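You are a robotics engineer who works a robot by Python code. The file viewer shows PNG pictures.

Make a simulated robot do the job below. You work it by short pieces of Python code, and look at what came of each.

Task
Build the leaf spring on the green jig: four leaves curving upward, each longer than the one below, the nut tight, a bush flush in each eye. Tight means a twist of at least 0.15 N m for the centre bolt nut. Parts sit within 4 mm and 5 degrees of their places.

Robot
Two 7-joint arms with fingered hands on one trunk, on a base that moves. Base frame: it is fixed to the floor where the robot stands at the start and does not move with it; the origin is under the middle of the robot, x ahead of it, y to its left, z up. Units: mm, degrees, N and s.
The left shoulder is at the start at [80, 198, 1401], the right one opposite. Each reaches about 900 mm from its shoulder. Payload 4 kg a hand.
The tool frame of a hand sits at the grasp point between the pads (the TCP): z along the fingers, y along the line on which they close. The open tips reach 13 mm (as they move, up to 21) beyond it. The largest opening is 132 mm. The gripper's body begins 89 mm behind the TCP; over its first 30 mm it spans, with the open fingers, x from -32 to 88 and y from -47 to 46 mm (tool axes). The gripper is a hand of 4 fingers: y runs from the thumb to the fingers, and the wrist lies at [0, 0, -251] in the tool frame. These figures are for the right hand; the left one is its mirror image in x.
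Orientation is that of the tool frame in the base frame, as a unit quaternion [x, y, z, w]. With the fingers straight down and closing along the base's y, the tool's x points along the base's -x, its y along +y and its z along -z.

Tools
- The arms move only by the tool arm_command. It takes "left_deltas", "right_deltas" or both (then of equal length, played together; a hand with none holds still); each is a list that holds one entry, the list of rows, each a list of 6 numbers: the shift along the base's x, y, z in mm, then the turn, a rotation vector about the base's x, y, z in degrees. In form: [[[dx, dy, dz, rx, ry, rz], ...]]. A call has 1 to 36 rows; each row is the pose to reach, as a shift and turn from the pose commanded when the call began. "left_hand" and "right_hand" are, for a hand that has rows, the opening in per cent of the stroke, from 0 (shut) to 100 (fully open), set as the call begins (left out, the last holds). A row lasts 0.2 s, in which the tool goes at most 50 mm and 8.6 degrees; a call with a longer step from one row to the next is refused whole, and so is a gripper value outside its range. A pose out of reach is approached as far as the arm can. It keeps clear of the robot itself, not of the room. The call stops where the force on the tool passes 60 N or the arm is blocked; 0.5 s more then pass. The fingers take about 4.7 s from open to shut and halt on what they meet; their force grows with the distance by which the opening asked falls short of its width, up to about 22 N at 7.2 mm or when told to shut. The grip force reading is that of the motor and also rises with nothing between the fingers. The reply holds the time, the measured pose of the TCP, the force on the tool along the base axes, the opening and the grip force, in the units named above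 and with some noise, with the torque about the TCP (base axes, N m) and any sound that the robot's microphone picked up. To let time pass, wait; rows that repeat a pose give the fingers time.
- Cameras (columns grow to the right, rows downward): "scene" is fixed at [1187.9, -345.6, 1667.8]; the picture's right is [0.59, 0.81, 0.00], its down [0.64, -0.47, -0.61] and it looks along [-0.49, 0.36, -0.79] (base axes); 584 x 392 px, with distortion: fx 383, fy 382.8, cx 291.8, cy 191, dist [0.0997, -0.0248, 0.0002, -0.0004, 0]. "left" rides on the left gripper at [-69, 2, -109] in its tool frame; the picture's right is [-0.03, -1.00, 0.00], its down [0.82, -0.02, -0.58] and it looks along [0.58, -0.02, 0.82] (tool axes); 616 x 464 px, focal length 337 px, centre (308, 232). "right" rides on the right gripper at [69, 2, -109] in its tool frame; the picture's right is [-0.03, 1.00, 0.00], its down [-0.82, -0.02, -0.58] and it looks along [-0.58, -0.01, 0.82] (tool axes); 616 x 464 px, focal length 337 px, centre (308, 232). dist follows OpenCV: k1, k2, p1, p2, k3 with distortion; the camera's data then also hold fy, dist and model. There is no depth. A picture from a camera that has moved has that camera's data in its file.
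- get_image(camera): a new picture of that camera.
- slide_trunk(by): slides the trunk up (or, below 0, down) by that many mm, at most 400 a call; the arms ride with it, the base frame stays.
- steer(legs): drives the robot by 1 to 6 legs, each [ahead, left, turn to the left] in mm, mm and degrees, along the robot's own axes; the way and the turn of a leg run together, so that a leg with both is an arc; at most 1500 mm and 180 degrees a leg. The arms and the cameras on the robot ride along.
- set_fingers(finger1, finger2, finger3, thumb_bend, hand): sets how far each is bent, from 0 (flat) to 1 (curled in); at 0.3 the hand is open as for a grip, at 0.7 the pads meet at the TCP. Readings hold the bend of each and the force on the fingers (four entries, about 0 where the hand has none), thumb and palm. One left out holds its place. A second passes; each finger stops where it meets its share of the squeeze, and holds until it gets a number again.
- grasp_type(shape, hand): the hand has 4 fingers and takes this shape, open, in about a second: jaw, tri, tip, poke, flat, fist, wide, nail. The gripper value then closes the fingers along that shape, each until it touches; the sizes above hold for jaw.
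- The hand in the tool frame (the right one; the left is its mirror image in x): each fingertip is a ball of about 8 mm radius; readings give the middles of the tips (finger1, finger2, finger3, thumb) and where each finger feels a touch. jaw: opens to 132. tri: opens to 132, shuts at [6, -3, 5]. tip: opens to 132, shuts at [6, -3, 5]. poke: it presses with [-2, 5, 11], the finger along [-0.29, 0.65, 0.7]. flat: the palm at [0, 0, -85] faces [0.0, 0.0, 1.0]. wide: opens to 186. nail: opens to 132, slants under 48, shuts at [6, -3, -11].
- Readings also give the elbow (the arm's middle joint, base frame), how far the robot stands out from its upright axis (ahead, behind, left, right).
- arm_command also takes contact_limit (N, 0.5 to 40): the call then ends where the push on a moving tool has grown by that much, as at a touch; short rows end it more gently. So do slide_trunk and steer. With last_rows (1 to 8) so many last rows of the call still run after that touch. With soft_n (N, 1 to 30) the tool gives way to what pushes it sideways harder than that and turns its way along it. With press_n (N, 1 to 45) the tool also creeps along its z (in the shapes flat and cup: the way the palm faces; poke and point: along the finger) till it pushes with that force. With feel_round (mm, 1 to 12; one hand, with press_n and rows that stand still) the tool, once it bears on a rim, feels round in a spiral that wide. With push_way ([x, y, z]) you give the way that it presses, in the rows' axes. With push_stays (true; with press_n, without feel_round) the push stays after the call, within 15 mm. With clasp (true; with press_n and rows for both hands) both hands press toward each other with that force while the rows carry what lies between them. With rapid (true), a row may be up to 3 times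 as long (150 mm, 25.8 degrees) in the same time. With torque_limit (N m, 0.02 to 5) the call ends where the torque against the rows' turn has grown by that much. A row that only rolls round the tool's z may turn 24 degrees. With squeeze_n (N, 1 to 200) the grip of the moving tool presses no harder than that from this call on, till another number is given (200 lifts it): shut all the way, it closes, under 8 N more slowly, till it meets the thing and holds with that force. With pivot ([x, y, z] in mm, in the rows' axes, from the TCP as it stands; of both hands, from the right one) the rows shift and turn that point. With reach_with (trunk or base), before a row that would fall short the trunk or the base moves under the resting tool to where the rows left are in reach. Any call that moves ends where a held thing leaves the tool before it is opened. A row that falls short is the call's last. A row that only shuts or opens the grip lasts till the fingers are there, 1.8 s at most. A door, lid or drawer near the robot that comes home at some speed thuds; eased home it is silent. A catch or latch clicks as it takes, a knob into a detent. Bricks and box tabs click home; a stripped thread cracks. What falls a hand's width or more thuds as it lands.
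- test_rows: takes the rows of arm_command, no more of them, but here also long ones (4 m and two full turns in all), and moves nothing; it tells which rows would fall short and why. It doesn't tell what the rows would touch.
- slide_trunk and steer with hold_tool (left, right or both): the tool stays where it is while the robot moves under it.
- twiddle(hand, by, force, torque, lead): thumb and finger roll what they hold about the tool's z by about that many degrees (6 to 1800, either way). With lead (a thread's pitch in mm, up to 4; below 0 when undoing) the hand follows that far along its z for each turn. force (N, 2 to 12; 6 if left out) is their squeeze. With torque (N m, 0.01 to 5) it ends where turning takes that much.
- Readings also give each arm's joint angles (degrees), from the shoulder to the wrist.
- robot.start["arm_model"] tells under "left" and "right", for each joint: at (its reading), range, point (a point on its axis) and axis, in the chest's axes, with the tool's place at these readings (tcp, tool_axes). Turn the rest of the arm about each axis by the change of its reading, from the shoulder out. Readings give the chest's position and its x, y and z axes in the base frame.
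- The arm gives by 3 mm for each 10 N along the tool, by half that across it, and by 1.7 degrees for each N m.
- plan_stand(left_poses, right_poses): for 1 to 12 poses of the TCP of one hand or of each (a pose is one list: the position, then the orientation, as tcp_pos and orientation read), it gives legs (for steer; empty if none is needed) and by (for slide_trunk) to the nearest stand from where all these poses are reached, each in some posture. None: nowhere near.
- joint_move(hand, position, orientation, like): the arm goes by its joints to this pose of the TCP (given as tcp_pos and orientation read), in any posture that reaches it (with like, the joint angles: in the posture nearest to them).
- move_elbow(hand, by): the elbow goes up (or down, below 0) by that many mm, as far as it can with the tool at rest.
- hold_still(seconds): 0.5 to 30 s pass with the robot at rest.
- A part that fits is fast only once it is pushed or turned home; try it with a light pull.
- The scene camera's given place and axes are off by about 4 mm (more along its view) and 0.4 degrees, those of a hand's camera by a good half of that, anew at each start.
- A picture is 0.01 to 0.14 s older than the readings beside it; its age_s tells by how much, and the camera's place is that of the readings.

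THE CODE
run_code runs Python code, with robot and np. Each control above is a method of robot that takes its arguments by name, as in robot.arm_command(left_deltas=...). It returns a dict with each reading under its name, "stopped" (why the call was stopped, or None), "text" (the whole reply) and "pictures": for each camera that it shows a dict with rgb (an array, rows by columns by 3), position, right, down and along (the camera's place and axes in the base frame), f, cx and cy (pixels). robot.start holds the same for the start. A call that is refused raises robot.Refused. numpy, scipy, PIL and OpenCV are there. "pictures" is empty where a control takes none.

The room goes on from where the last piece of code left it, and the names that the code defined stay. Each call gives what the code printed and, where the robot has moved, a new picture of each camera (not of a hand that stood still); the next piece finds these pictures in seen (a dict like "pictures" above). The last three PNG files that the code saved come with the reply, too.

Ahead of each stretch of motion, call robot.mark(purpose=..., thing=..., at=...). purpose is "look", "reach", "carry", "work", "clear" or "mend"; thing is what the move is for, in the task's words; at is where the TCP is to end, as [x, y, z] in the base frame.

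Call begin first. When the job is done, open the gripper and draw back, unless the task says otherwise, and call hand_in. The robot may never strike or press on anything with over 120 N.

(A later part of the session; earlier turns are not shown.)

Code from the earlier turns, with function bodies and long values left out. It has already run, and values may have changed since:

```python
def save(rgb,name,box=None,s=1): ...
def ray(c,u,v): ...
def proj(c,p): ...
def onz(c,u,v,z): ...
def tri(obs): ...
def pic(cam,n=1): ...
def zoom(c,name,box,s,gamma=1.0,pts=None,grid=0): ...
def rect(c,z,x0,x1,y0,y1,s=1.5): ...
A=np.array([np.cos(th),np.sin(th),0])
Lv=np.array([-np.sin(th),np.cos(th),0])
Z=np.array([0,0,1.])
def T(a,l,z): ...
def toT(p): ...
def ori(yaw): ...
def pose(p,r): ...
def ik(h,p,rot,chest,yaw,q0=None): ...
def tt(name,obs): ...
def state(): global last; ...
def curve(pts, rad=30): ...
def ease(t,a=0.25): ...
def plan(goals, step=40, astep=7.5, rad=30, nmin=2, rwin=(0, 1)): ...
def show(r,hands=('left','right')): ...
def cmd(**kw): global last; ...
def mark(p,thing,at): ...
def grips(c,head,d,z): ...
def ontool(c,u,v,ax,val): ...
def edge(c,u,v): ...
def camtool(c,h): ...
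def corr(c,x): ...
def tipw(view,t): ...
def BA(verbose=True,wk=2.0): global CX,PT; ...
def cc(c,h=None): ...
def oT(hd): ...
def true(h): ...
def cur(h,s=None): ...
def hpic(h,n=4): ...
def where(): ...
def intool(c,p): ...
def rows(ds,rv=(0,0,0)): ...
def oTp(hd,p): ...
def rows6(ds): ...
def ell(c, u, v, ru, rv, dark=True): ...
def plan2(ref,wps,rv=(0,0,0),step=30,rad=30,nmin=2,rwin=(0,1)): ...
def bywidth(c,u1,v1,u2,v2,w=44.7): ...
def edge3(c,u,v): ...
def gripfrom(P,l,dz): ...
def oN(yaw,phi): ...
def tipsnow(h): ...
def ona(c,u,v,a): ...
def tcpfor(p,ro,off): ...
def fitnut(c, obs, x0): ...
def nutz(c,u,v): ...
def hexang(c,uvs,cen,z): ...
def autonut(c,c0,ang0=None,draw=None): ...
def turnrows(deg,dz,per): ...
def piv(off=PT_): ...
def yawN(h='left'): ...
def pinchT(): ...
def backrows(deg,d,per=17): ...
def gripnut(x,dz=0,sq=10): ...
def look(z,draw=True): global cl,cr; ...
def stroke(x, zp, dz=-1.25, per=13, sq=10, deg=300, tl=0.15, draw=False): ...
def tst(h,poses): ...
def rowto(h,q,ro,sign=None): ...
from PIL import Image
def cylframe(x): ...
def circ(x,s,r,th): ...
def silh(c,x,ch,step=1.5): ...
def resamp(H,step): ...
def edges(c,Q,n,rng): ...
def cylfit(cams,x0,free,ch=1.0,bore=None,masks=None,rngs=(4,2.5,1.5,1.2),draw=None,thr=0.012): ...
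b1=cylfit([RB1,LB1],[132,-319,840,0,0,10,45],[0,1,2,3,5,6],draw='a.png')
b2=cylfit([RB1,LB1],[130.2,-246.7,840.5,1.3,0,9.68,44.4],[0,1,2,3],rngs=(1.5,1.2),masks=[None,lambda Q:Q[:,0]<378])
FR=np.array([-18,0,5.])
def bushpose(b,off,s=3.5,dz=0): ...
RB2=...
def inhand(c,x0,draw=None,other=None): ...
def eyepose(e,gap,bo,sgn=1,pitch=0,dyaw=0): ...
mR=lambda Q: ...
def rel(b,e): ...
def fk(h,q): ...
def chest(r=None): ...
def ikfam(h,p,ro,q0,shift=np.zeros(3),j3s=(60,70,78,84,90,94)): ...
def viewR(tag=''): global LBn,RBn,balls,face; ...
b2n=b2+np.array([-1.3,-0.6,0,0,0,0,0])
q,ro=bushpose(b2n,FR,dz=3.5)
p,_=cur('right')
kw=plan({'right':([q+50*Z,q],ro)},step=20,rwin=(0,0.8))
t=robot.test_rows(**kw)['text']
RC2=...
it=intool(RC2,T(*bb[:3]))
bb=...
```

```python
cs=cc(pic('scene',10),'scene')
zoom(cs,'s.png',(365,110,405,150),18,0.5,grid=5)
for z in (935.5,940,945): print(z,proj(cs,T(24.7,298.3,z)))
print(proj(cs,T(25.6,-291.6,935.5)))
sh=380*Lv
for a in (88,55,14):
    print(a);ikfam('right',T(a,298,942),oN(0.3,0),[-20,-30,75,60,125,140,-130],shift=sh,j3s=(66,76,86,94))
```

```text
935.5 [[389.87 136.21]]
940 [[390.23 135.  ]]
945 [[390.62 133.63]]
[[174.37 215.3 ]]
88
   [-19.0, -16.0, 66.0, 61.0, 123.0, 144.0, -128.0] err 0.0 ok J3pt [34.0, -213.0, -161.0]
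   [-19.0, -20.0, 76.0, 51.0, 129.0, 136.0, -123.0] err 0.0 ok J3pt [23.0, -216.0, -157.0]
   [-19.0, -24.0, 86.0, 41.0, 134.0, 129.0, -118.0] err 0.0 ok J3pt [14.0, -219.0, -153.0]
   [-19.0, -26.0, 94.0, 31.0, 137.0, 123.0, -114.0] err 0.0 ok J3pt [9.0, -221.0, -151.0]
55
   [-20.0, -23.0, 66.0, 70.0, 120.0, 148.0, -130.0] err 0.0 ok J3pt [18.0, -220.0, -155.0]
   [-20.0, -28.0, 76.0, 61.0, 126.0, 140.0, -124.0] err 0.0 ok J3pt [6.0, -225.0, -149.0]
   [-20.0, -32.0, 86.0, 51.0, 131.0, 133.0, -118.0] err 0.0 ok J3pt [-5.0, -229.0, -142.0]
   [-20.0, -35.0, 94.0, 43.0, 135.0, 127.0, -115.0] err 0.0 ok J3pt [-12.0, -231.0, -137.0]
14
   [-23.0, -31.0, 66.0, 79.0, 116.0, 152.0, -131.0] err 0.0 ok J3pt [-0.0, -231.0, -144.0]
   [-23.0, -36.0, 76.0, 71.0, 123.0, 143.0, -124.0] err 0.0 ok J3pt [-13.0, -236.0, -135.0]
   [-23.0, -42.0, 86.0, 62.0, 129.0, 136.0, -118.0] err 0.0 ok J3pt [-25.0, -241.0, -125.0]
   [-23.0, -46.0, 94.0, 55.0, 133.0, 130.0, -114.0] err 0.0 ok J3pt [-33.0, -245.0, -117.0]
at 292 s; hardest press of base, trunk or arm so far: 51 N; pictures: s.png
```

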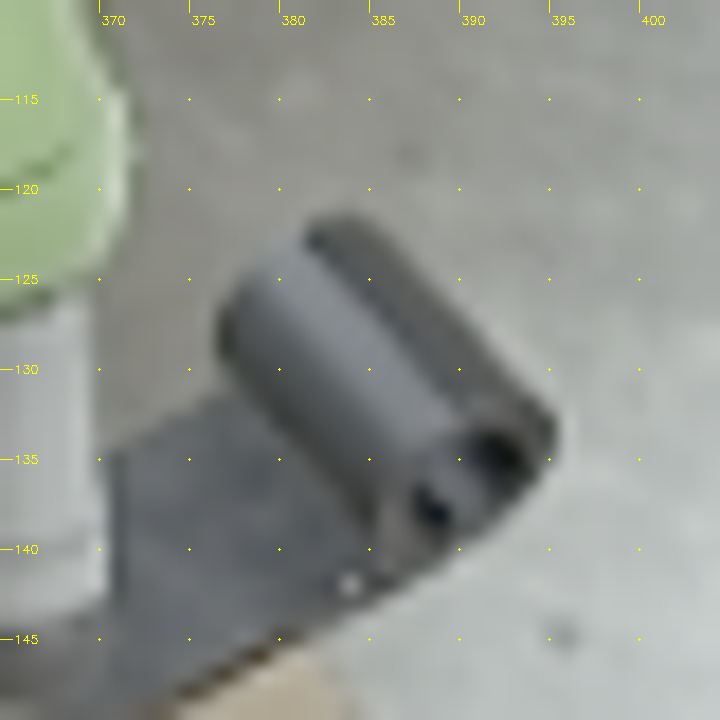

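```python
BO=np.array([-21.6,-0.7,5.0]);eL=np.array([2.0,298.0,936.2,0.3,0,16.04,44.33])
q,ro=eyepose(eL,20,BO,pitch=1.5);qa=q-380*Lv;print(toT(q))
p,_=cur('right');kw=plan({'right':([p+60*Z,qa],ro)},step=22)
t=robot.test_rows(**kw)['text'];print(t[:100])
if t.startswith('every'):
    mark('carry','bush',q);r=cmd(**kw);print(r['right_joint angles'],r.get('right_touch'))
    RC4=hpic('right',4);bb=cylfit([RC4],np.r_[toT(RC4['tcp']+RC4['rot'].apply(BO)),0.5,0,9.68,44.4],[0,1,2,3,4],masks=[mR],rngs=(2.5,2,1.5),draw='b.png',ch=1.2);it=intool(RC4,T(*bb[:3]));print(it)
    if r['stopped'] is None and min(r['right_finger forces'][1:3])>4 and abs(bb[4])<8 and it[2]<8:
        r=robot.steer(legs=[[0,380,0]]);last=r;show(r);print(r['robot x, y, heading'],r.get('right_touch'))
        RC5=hpic('right',6);LC5=hpic('left',6)
        zoom(RC5,'r.png',(230,170,390,400),5,0.5,grid=20);zoom(LC5,'l.png',(195,350,375,440),7,0.55,grid=10)
```

```text
[ 88.13 297.75 940.63]
every row is in reach
right fingertips at the last pose, as now bent (base frame): [[754.0, -90.0, 9
t 294.9 stopped: None
   right joints allow a turn about the tool's z of: [310.0, -50.0]
   chest position: [297.6, 73.6, 1362.8]
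   hardest press of base, trunk or arm so far: 51 N
   stops so far: 1
right T [ 88.79 -81.02 941.9 ] ypr [169.33  -1.46   0.37] F [0.0, -0.6, -1.1] M [-0.02, 0.01, -0.02] w 0.3 g 5.7 [0.0, 5.7, 5.7, 0.0, 0.0, 0.0]
[-18.5, -20.1, 77.8, 47.7, 129.2, 136.0, -122.3] [None, [-17.9, 9.1, 6.4], [-17.6, -9.3, 6.5], None]
cyl [65.38, -81.74, 933.36, 0.66, -0.36, 9.68, 44.4] med res 0.1 165
[-22.44  -0.94   6.78]
t 297.6 stopped: None
   chest position: [366.8, 443.6, 1362.4]
   hardest press of base, trunk or arm so far: 51 N
   stops so far: 1
left T [ 47.13 515.92 993.3 ] ypr [79.54  0.31 -0.19] F [0.5, 0.0, -0.5] M [0.0, 0.03, -0.02] w 37.5 g 0.0 [0.1, 0.0, 0.0, 0.0, 0.0, 0.1]
right T [ 86.73 295.03 940.5 ] ypr [169.33  -1.48   0.14] F [-0.4, -0.5, -0.3] M [-0.03, 0.0, 0.01] w 0.3 g 6.0 [0.0, 5.7, 5.7, 0.1, 0.0, 0.1]
[363.1, 449.1, -10.4] [None, [-17.8, 9.5, 6.0], [-17.9, -11.0, 6.1], None]
at 298 s; hardest press of base, trunk or arm so far: 51 N; pictures: scene, right, left, b.png, r.png, l.png
```

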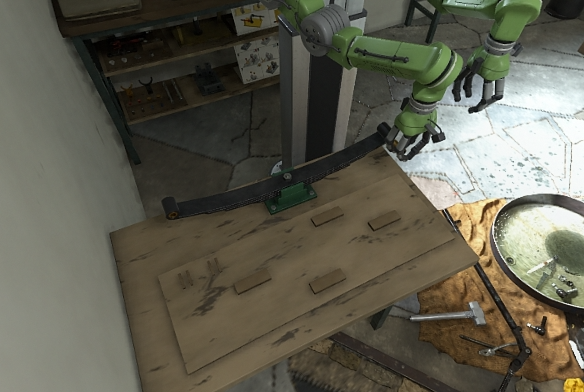

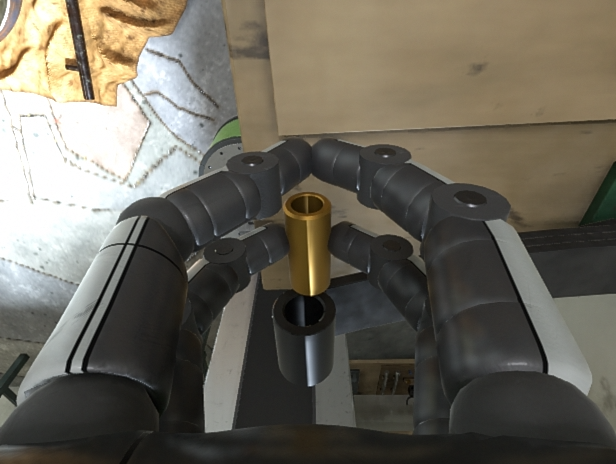

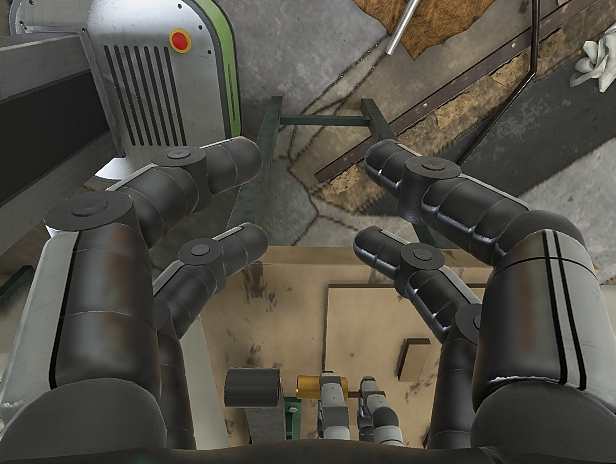

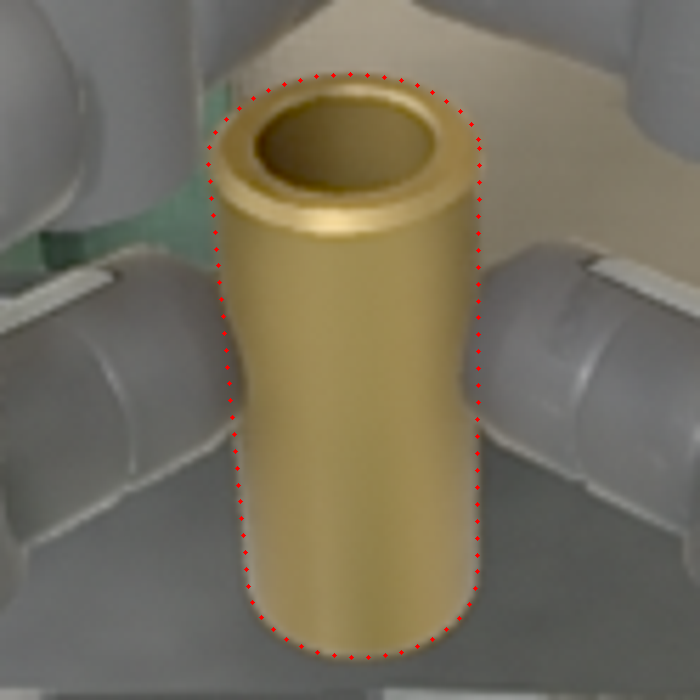

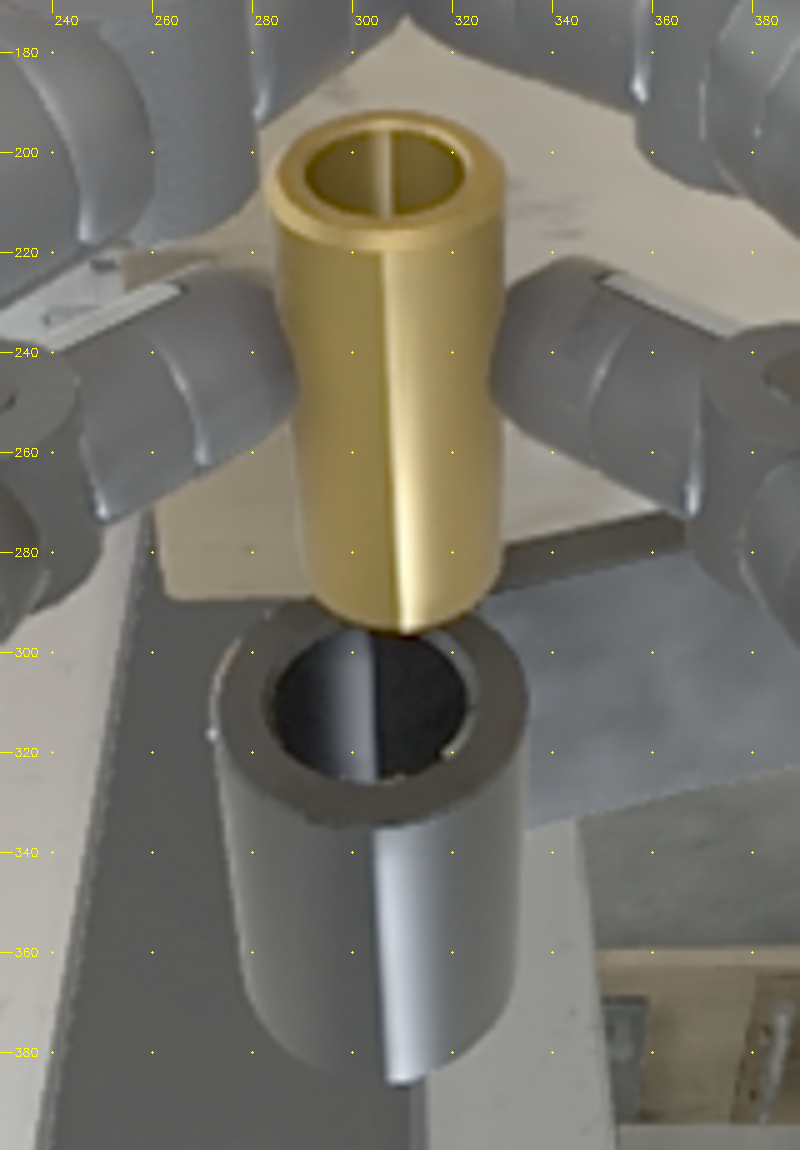

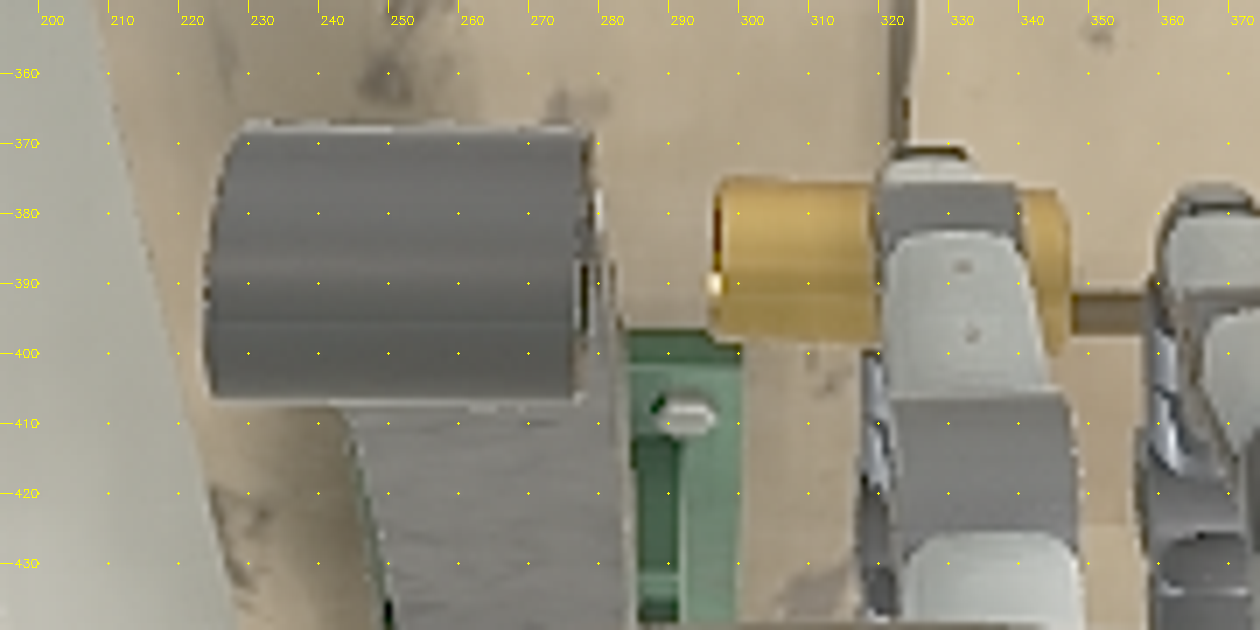

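```python
br=cylfit([RC5],np.r_[toT(RC5['tcp']+RC5['rot'].apply([-22.4,-0.9,6.8])),0.6,0.5,9.68,44.4],[0,1,2,3,4],masks=[mR],rngs=(2,1.5,1.5),ch=1.2)
e0=toT(ona(RC5,303.7,310.5,br[0]-22.2-16));print(e0)
er=cylfit([RC5],[e0[0]-22.2,e0[1],e0[2],0.3,0,16.04,44.33],[0,1,2,3],ch=0.5,masks=[lambda Q:Q[:,1]>296],rngs=(3,2,1.5),draw='b.png')
print('right alone',rel(br,er))
def onl(c,u,v,l):
    o,d=ray(c,u,v);return toT(o+d*(l-toT(o)[1])/(d@Lv))
E1=onl(LC5,226,(366.6+406.3)/2,er[1]-0.1);E2=onl(LC5,278,(367.2+406.6)/2,er[1]+0.1)
B1=onl(LC5,296.8,(374.6+397.8)/2,br[1]-0.25);B2=onl(LC5,346.3,(376.8+400.3)/2,br[1]+0.25)
print(E1,E2,B1,B2,'pitch',np.degrees((B2[2]-B1[2]-E2[2]+E1[2])/44))
bl=cylfit([LC5],np.r_[(B1+B2)/2,0.6,2.5,9.68,44.4],[0,2,4],ch=1.2,masks=[lambda Q:(Q[:,0]<317)|(Q[:,0]>343)],rngs=(1,1),draw='a.png');el=cylfit([LC5],np.r_[(E1+E2)/2,0.3,0,16.04,44.33],[0,2,4],ch=0.5,rngs=(1,1),draw='c.png');print('left',rel(bl,el))
```

```text
cyl [64.19, 295.54, 932.63, 0.59, -0.83, 9.68, 44.4] med res 0.2 165
[ 25.99 298.76 936.76]
cyl [1.78, 299.23, 934.4, 0.16, 0.0, 16.04, 44.33] med res 0.11 173
right alone [18.   -4.03 -1.45  0.44 -0.83]
[-20.15 299.13 932.81] [ 26.04 299.33 932.91] [ 42.76 295.29 929.74] [ 87.54 295.79 931.83] pitch 2.6047781951348052
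cyl [65.59, 295.54, 930.59, 0.6, 2.5, 9.68, 44.4] med res 0.22 75
cyl [3.34, 299.23, 932.46, 0.3, -0.0, 16.04, 44.33] med res 0.22 150
left [17.85 -4.13 -2.84  0.3   2.5 ]
at 298 s; hardest press of base, trunk or arm so far: 51 N; pictures: b.png, a.png, c.png
```

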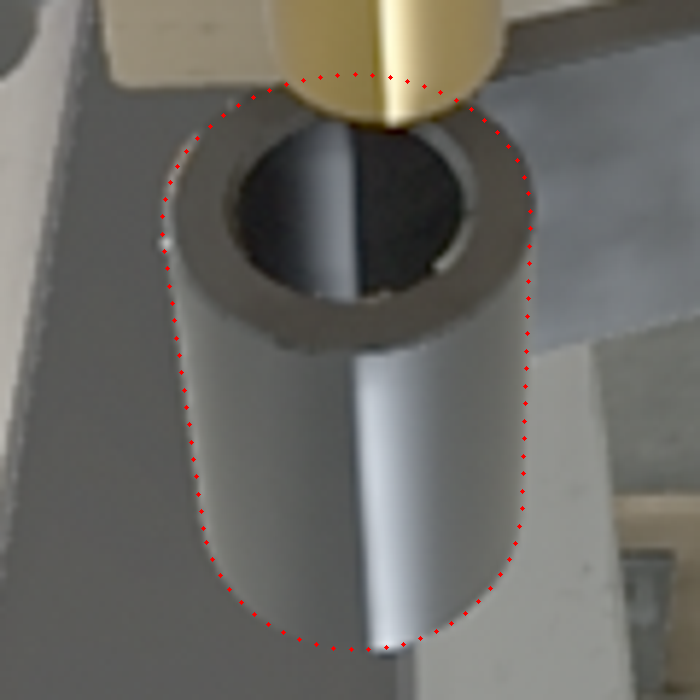

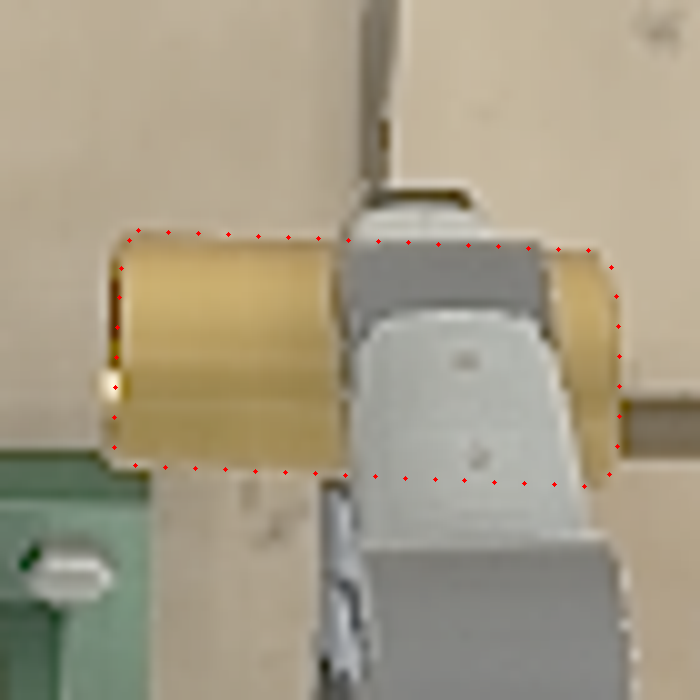

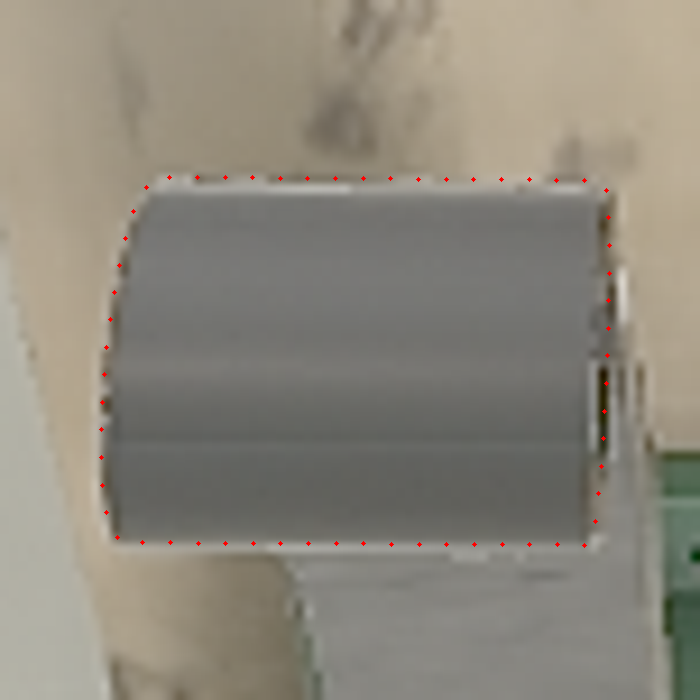

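```python
p,ro_=true('right');pv=[float(v) for v in ro_.apply([-44.6,-0.8,7.5])]
mark('carry','bush',p-34*A+4*Lv+Z)
ds=[(-1.5,0.8,0.5,0,0.5,-0.1),(-5,2.4,1.6,0,1.4,-0.25),(-9,3.6,2.4,0,2.1,-0.4),(-13,3.95,2.6,0,2.3,-0.4)]+[(-d,4.0-0.004*d,2.6,0,2.3,-0.4) for d in (16,18.5,21,24,27.5,31,33.8)]
r=cmd(right_deltas=rows6(ds),pivot=pv,contact_limit=4);print(r['right_fingertips'],r.get('right_touch'),r['right_joint angles'])
RC6=hpic('right',6);LC6=hpic('left',6)
zoom(RC6,'r.png',(230,170,390,390),5,0.5,grid=20);zoom(LC6,'l.png',(195,350,375,440),7,0.55,grid=10)
```

```text
t 300.3 stopped: None
   right joints allow a turn about the tool's z of: [310.0, -50.0]
   chest position: [367.7, 446.3, 1362.9]
   hardest press of base, trunk or arm so far: 51 N
   stops so far: 1
right T [ 53.84 300.52 941.8 ] ypr [168.97  -3.32   0.21] F [-0.4, -0.1, -0.3] M [0.02, -0.01, 0.01] w 0.3 g 5.6 [0.1, 6.2, 5.5, 0.1, 0.1, 0.0]
[[17.9, 7.7, 4.9], [-18.3, 15.5, 4.7], [-18.4, -15.0, 5.2], [18.4, -3.7, 4.7]] [None, [-18.5, 10.5, 6.4], [-17.8, -8.8, 6.1], None] [-20.0, -27.0, 82.0, 50.5, 127.4, 139.5, -122.7]
at 300 s; hardest press of base, trunk or arm so far: 51 N; pictures: scene, right, r.png, l.png
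```

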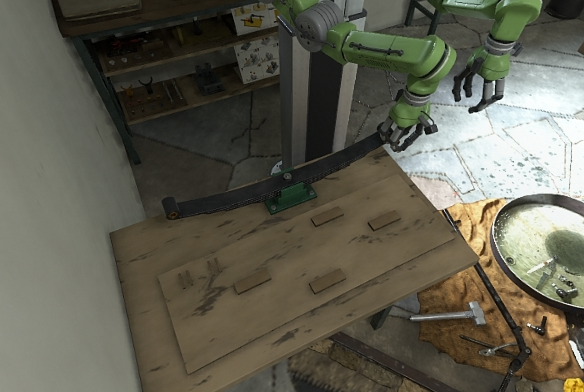

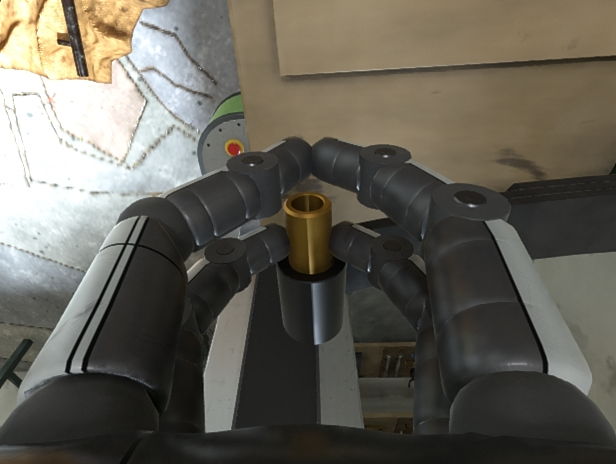

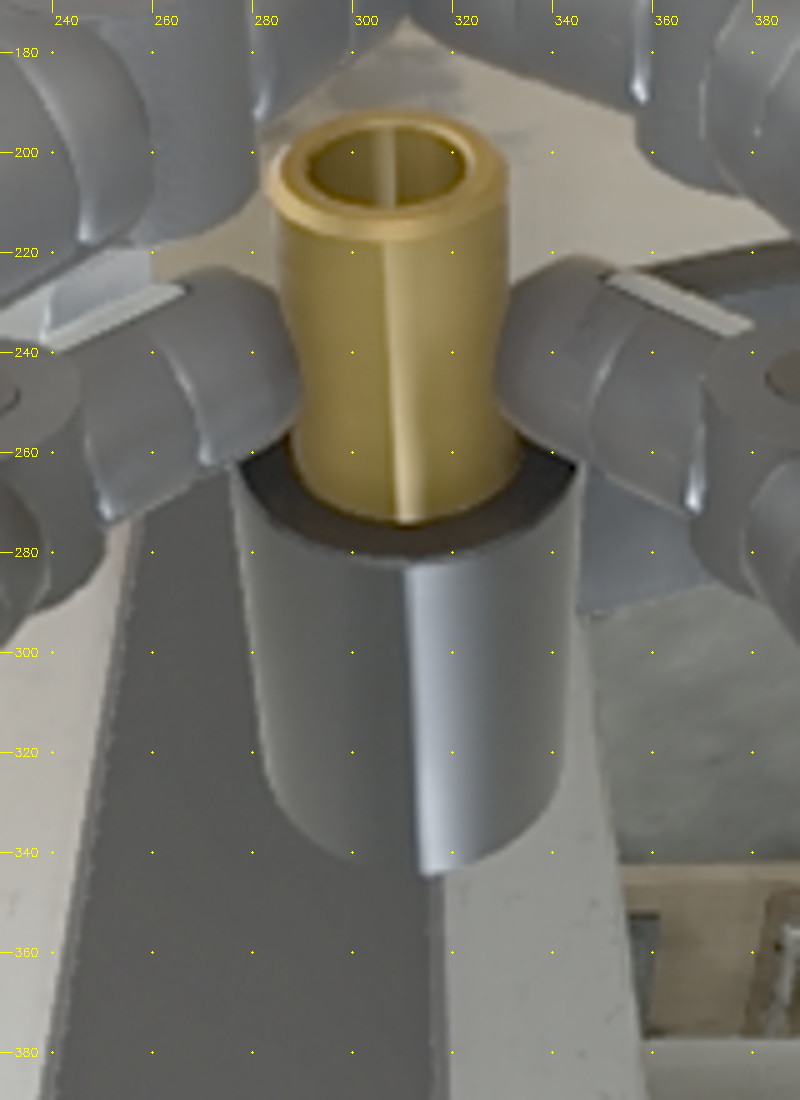

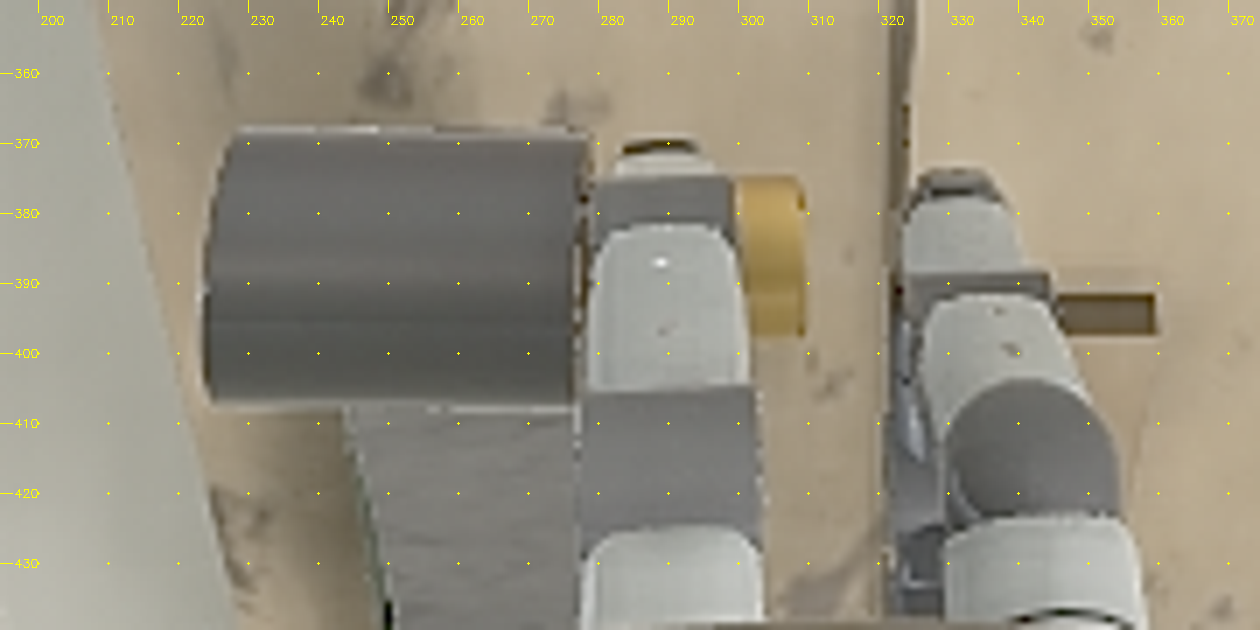

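```python
p,ro_=true('right');mark('work','bush',p-38*A)
r=robot.set_fingers(finger2=0.56,finger3=0.56,hand='right');last=r;print(r['right_fingertips'])
if r['right_fingertips'][1][1]>27 and r['right_fingertips'][2][1]<-27:
    ds=[(-2,0.3,0),(-6,0.8,-0.3)]+[(-d,1.0,-0.5) for d in (10,14,18,22,26,30,33,35)]
    r=cmd(right_deltas=rows(ds),contact_limit=4);print(r['right_fingertips'],r.get('right_touch'),r['right_joint angles'])
def viewL():
    global RCn,LCn
    RCn=hpic('right',6);LCn=hpic('left',8)
    zoom(RCn,'r.png',(220,100,400,320),4.5,0.5,grid=20);zoom(LCn,'l.png',(210,355,320,425),12,0.55,grid=5)
viewL();LC7=LCn;RC7=RCn
```

```text
[[17.9, 7.7, 4.9], [-18.5, 31.0, 5.2], [-17.9, -29.8, 5.3], [18.4, -3.7, 4.7]]
t 303.8 stopped: None
   right joints allow a turn about the tool's z of: [310.0, -50.0]
   chest position: [367.7, 446.4, 1362.9]
   hardest press of base, trunk or arm so far: 51 N
   stops so far: 1
right T [ 18.82 299.5  940.5 ] ypr [168.97  -3.55   0.23] F [0.4, 0.5, 0.7] M [0.06, -0.03, 0.0] w 0.3 g 0.0 [0.1, 0.0, 0.0, 0.1, 0.0, 0.0]
[[17.9, 7.7, 4.9], [-18.5, 31.0, 5.2], [-18.2, -31.2, 5.0], [18.4, -3.7, 4.7]] None [-22.2, -36.3, 84.7, 57.5, 126.9, 140.5, -121.2]
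at 304 s; hardest press of base, trunk or arm so far: 51 N; pictures: scene, right, r.png, l.png
```

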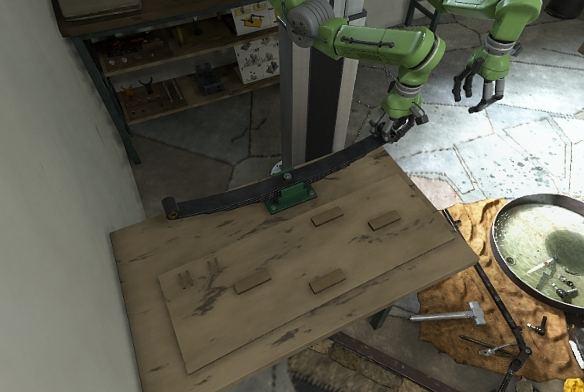

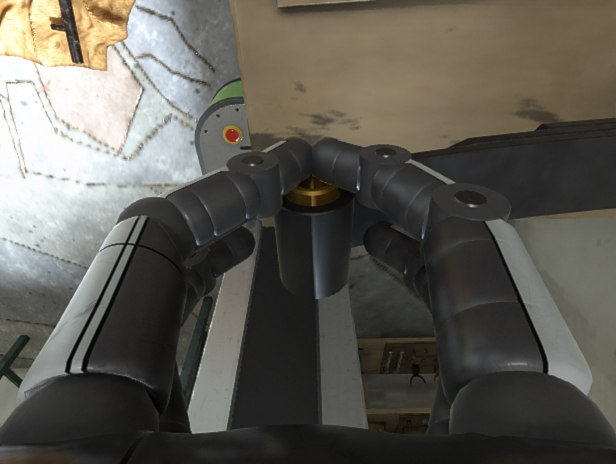

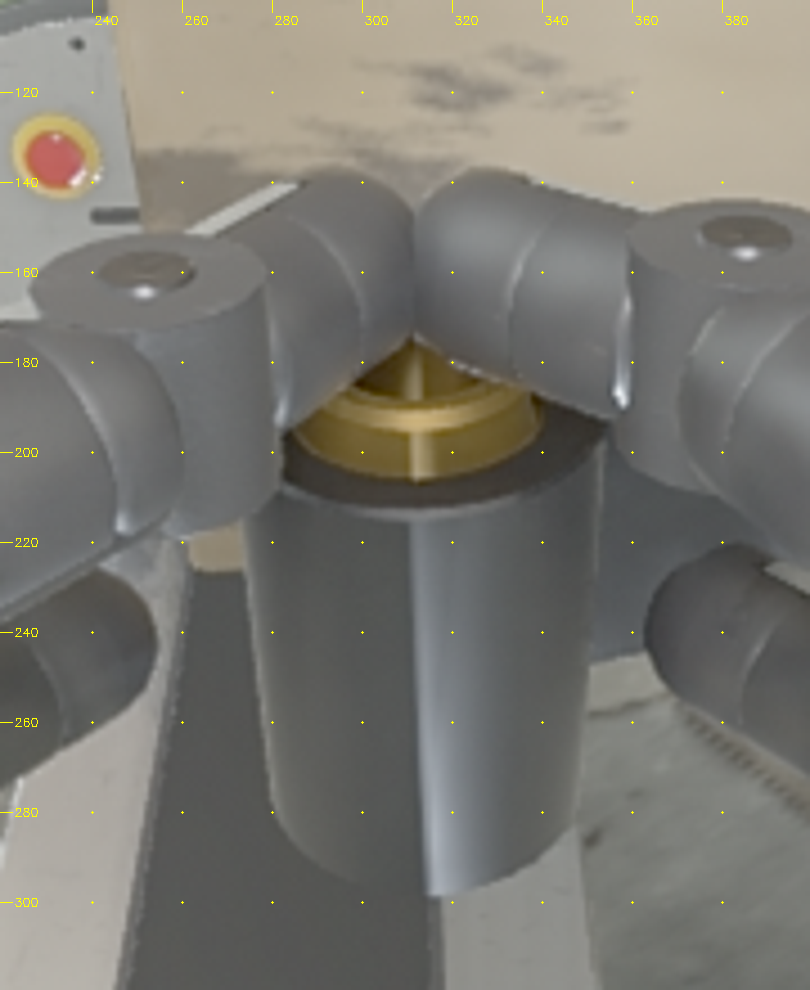

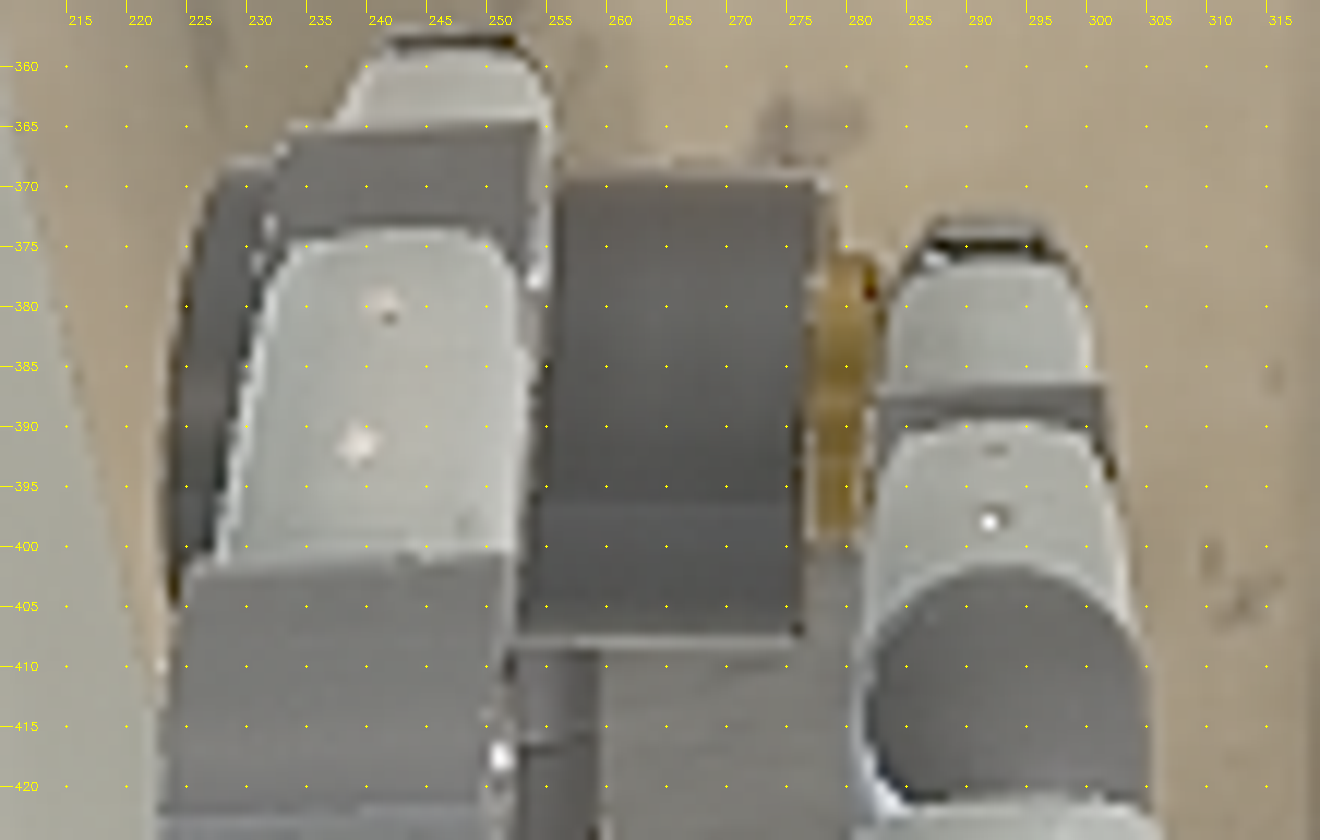

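```python
mark('work','bush',cur('right')[0]-5*A)
r=cmd(right_deltas=rows([(-d,0,0) for d in (1.2,2.6,3.8,4.6,5.1)]),contact_limit=6);print(r.get('right_touch'),r['right_joint angles'])
viewL()
ims=[]
for c in (LC5,LC7,LCn):
    zoom(c,'c.png',(212,360,297,415),8,0.55,grid=5);ims.append(np.array(Image.open('c.png')))
Image.fromarray(np.vstack(ims)).save('c.png')
```

```text
t 305.1 stopped: None
   right joints allow a turn about the tool's z of: [310.0, -50.0]
   chest position: [367.7, 446.3, 1362.9]
   hardest press of base, trunk or arm so far: 51 N
   stops so far: 1
right T [ 14.54 301.14 941.5 ] ypr [168.86  -3.43   0.22] F [0.5, 1.1, -0.3] M [-0.02, 0.01, 0.02] w 0.3 g 0.1 [0.1, 0.0, 0.1, 0.1, 0.0, 0.1]
None [-22.5, -37.6, 85.1, 58.5, 126.8, 140.7, -121.0]
at 305 s; hardest press of base, trunk or arm so far: 51 N; pictures: scene, right, r.png, l.png, c.png
```

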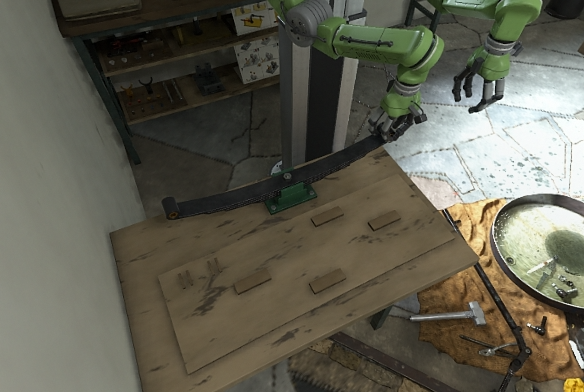

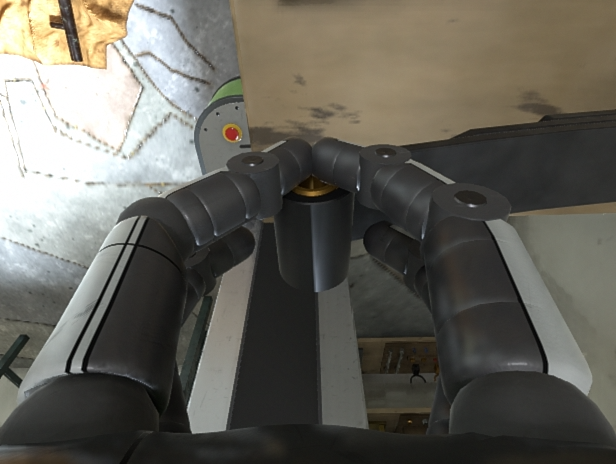

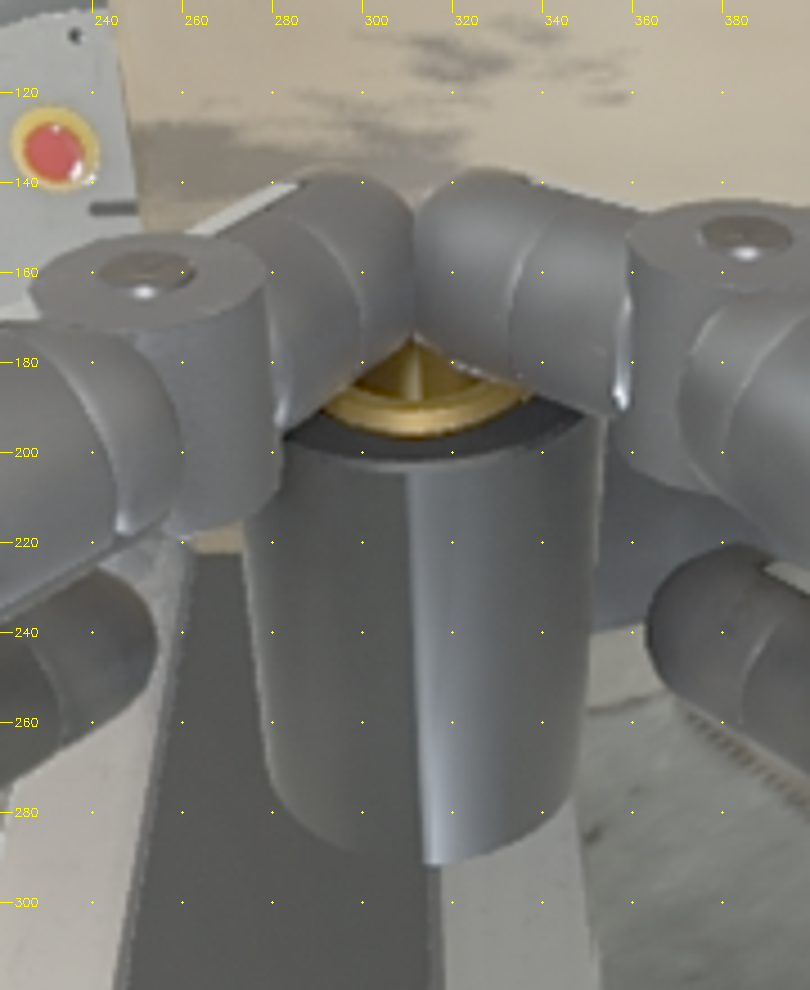

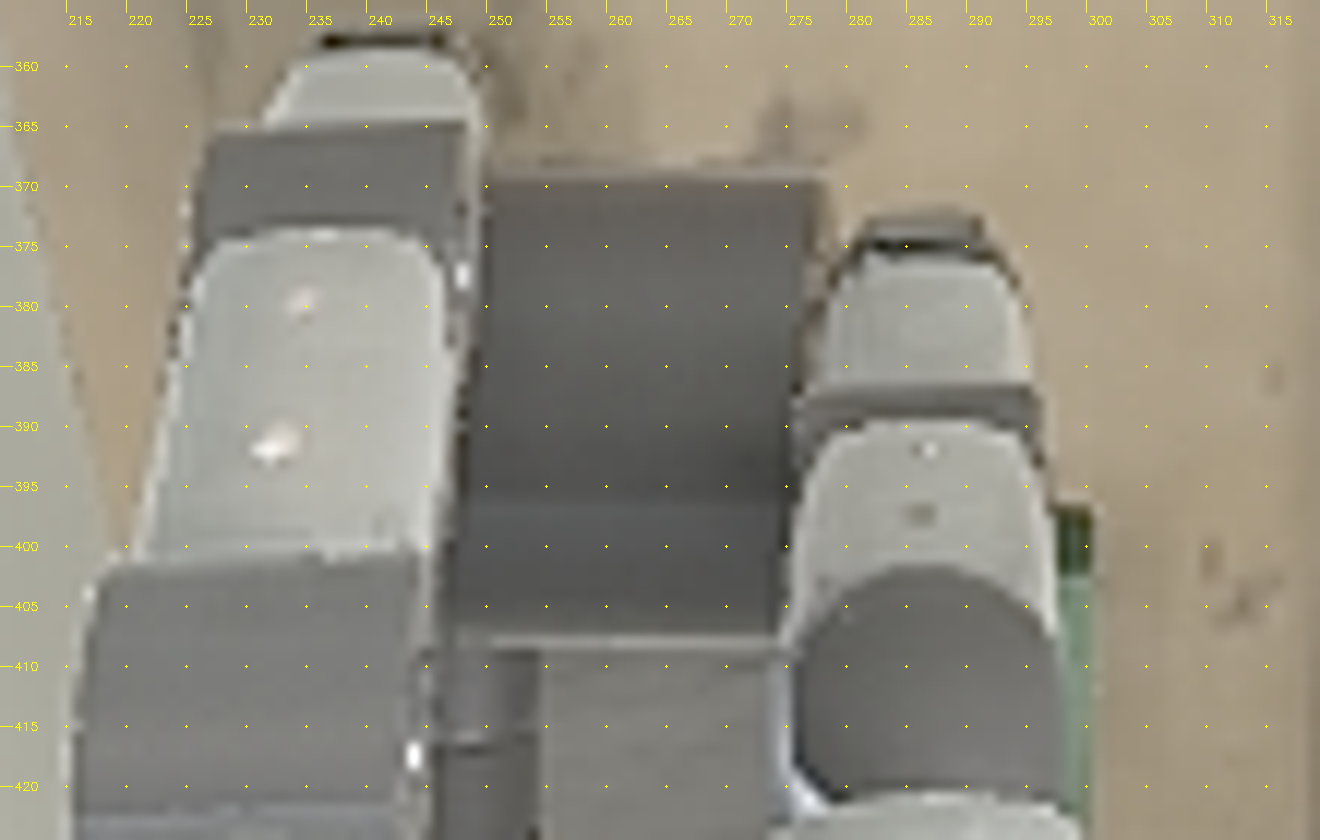

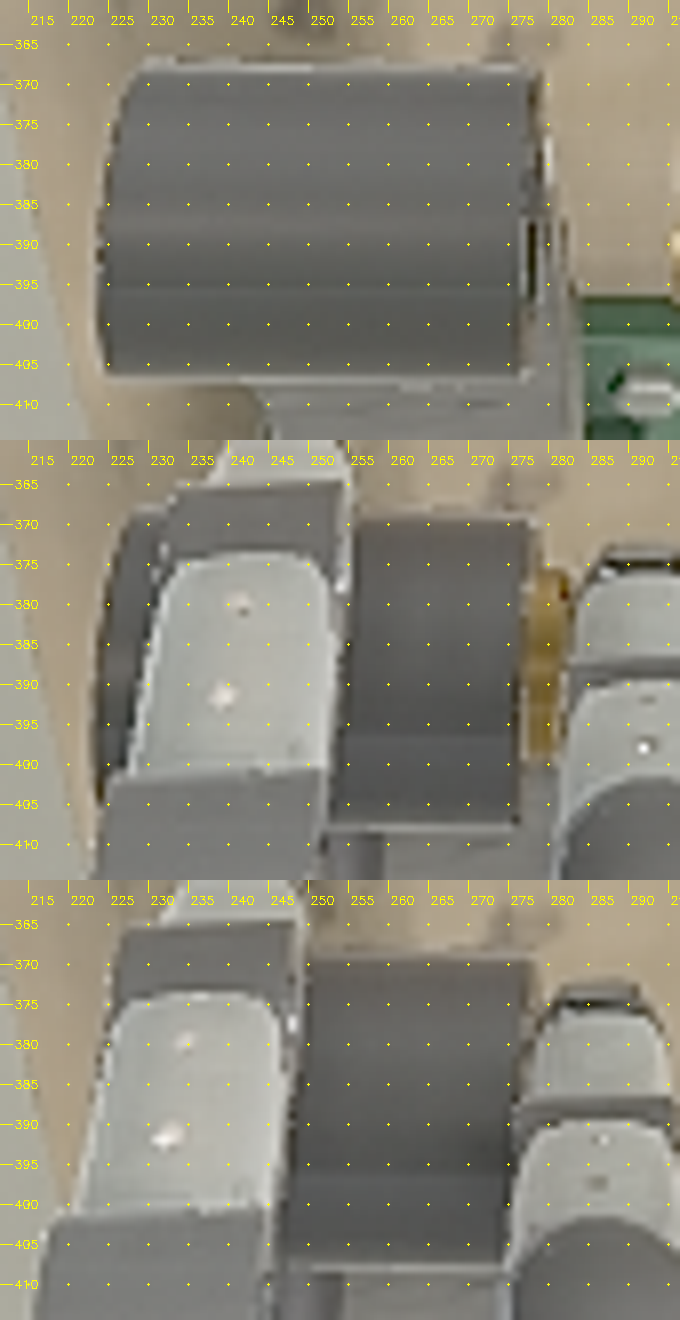

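```python
p,_=cur('right');q=p+62*A+4*Z
kw=plan({'right':([p+35*A,q],None)},step=14,rad=15)
mark('clear','bush',q);r=cmd(**kw);print(r['right_joint angles'])
RC8=hpic('right',8);LC8=hpic('left',10)
er=cylfit([RC8],[2.3,299.8,934.6,0.2,0,16.04,44.33],[0,1,2,3],ch=0.5,rngs=(5,4,3,2,1.5))
th=np.linspace(0,2*np.pi,36,endpoint=False)
P=np.vstack([circ(er,22.17,rr,th) for rr in (7.2,8.5,10.9,15.6)]);U=proj(RC8,P);m=U.mean(0).astype(int)
box=(int(m[0]-45),int(m[1]-40),int(m[0]+45),int(m[1]+45))
zoom(RC8,'a.png',box,11,0.5,pts=U);zoom(LC8,'l.png',(210,355,300,420),12,0.55,grid=5)
cs=cc(pic('scene',10),'scene');zoom(cs,'s.png',(150,105,420,245),5.5,0.55)
```

```text
t 306.7 stopped: None
   right joints allow a turn about the tool's z of: [310.0, -50.0]
   chest position: [367.9, 446.4, 1362.9]
   hardest press of base, trunk or arm so far: 51 N
   stops so far: 1
right T [ 74.94 302.47 944.4 ] ypr [168.86  -3.66   0.24] F [-0.1, 0.5, -0.2] M [0.0, -0.01, -0.01] w 0.3 g 0.0 [0.0, 0.0, 0.0, 0.1, 0.0, 0.0]
[-19.2, -20.6, 80.0, 45.8, 127.3, 139.7, -123.7]
cyl [5.17, 300.18, 937.03, -0.08, 0.0, 16.04, 44.33] med res 0.2 216
at 307 s; hardest press of base, trunk or arm so far: 51 N; pictures: scene, right, a.png, l.png, s.png
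```

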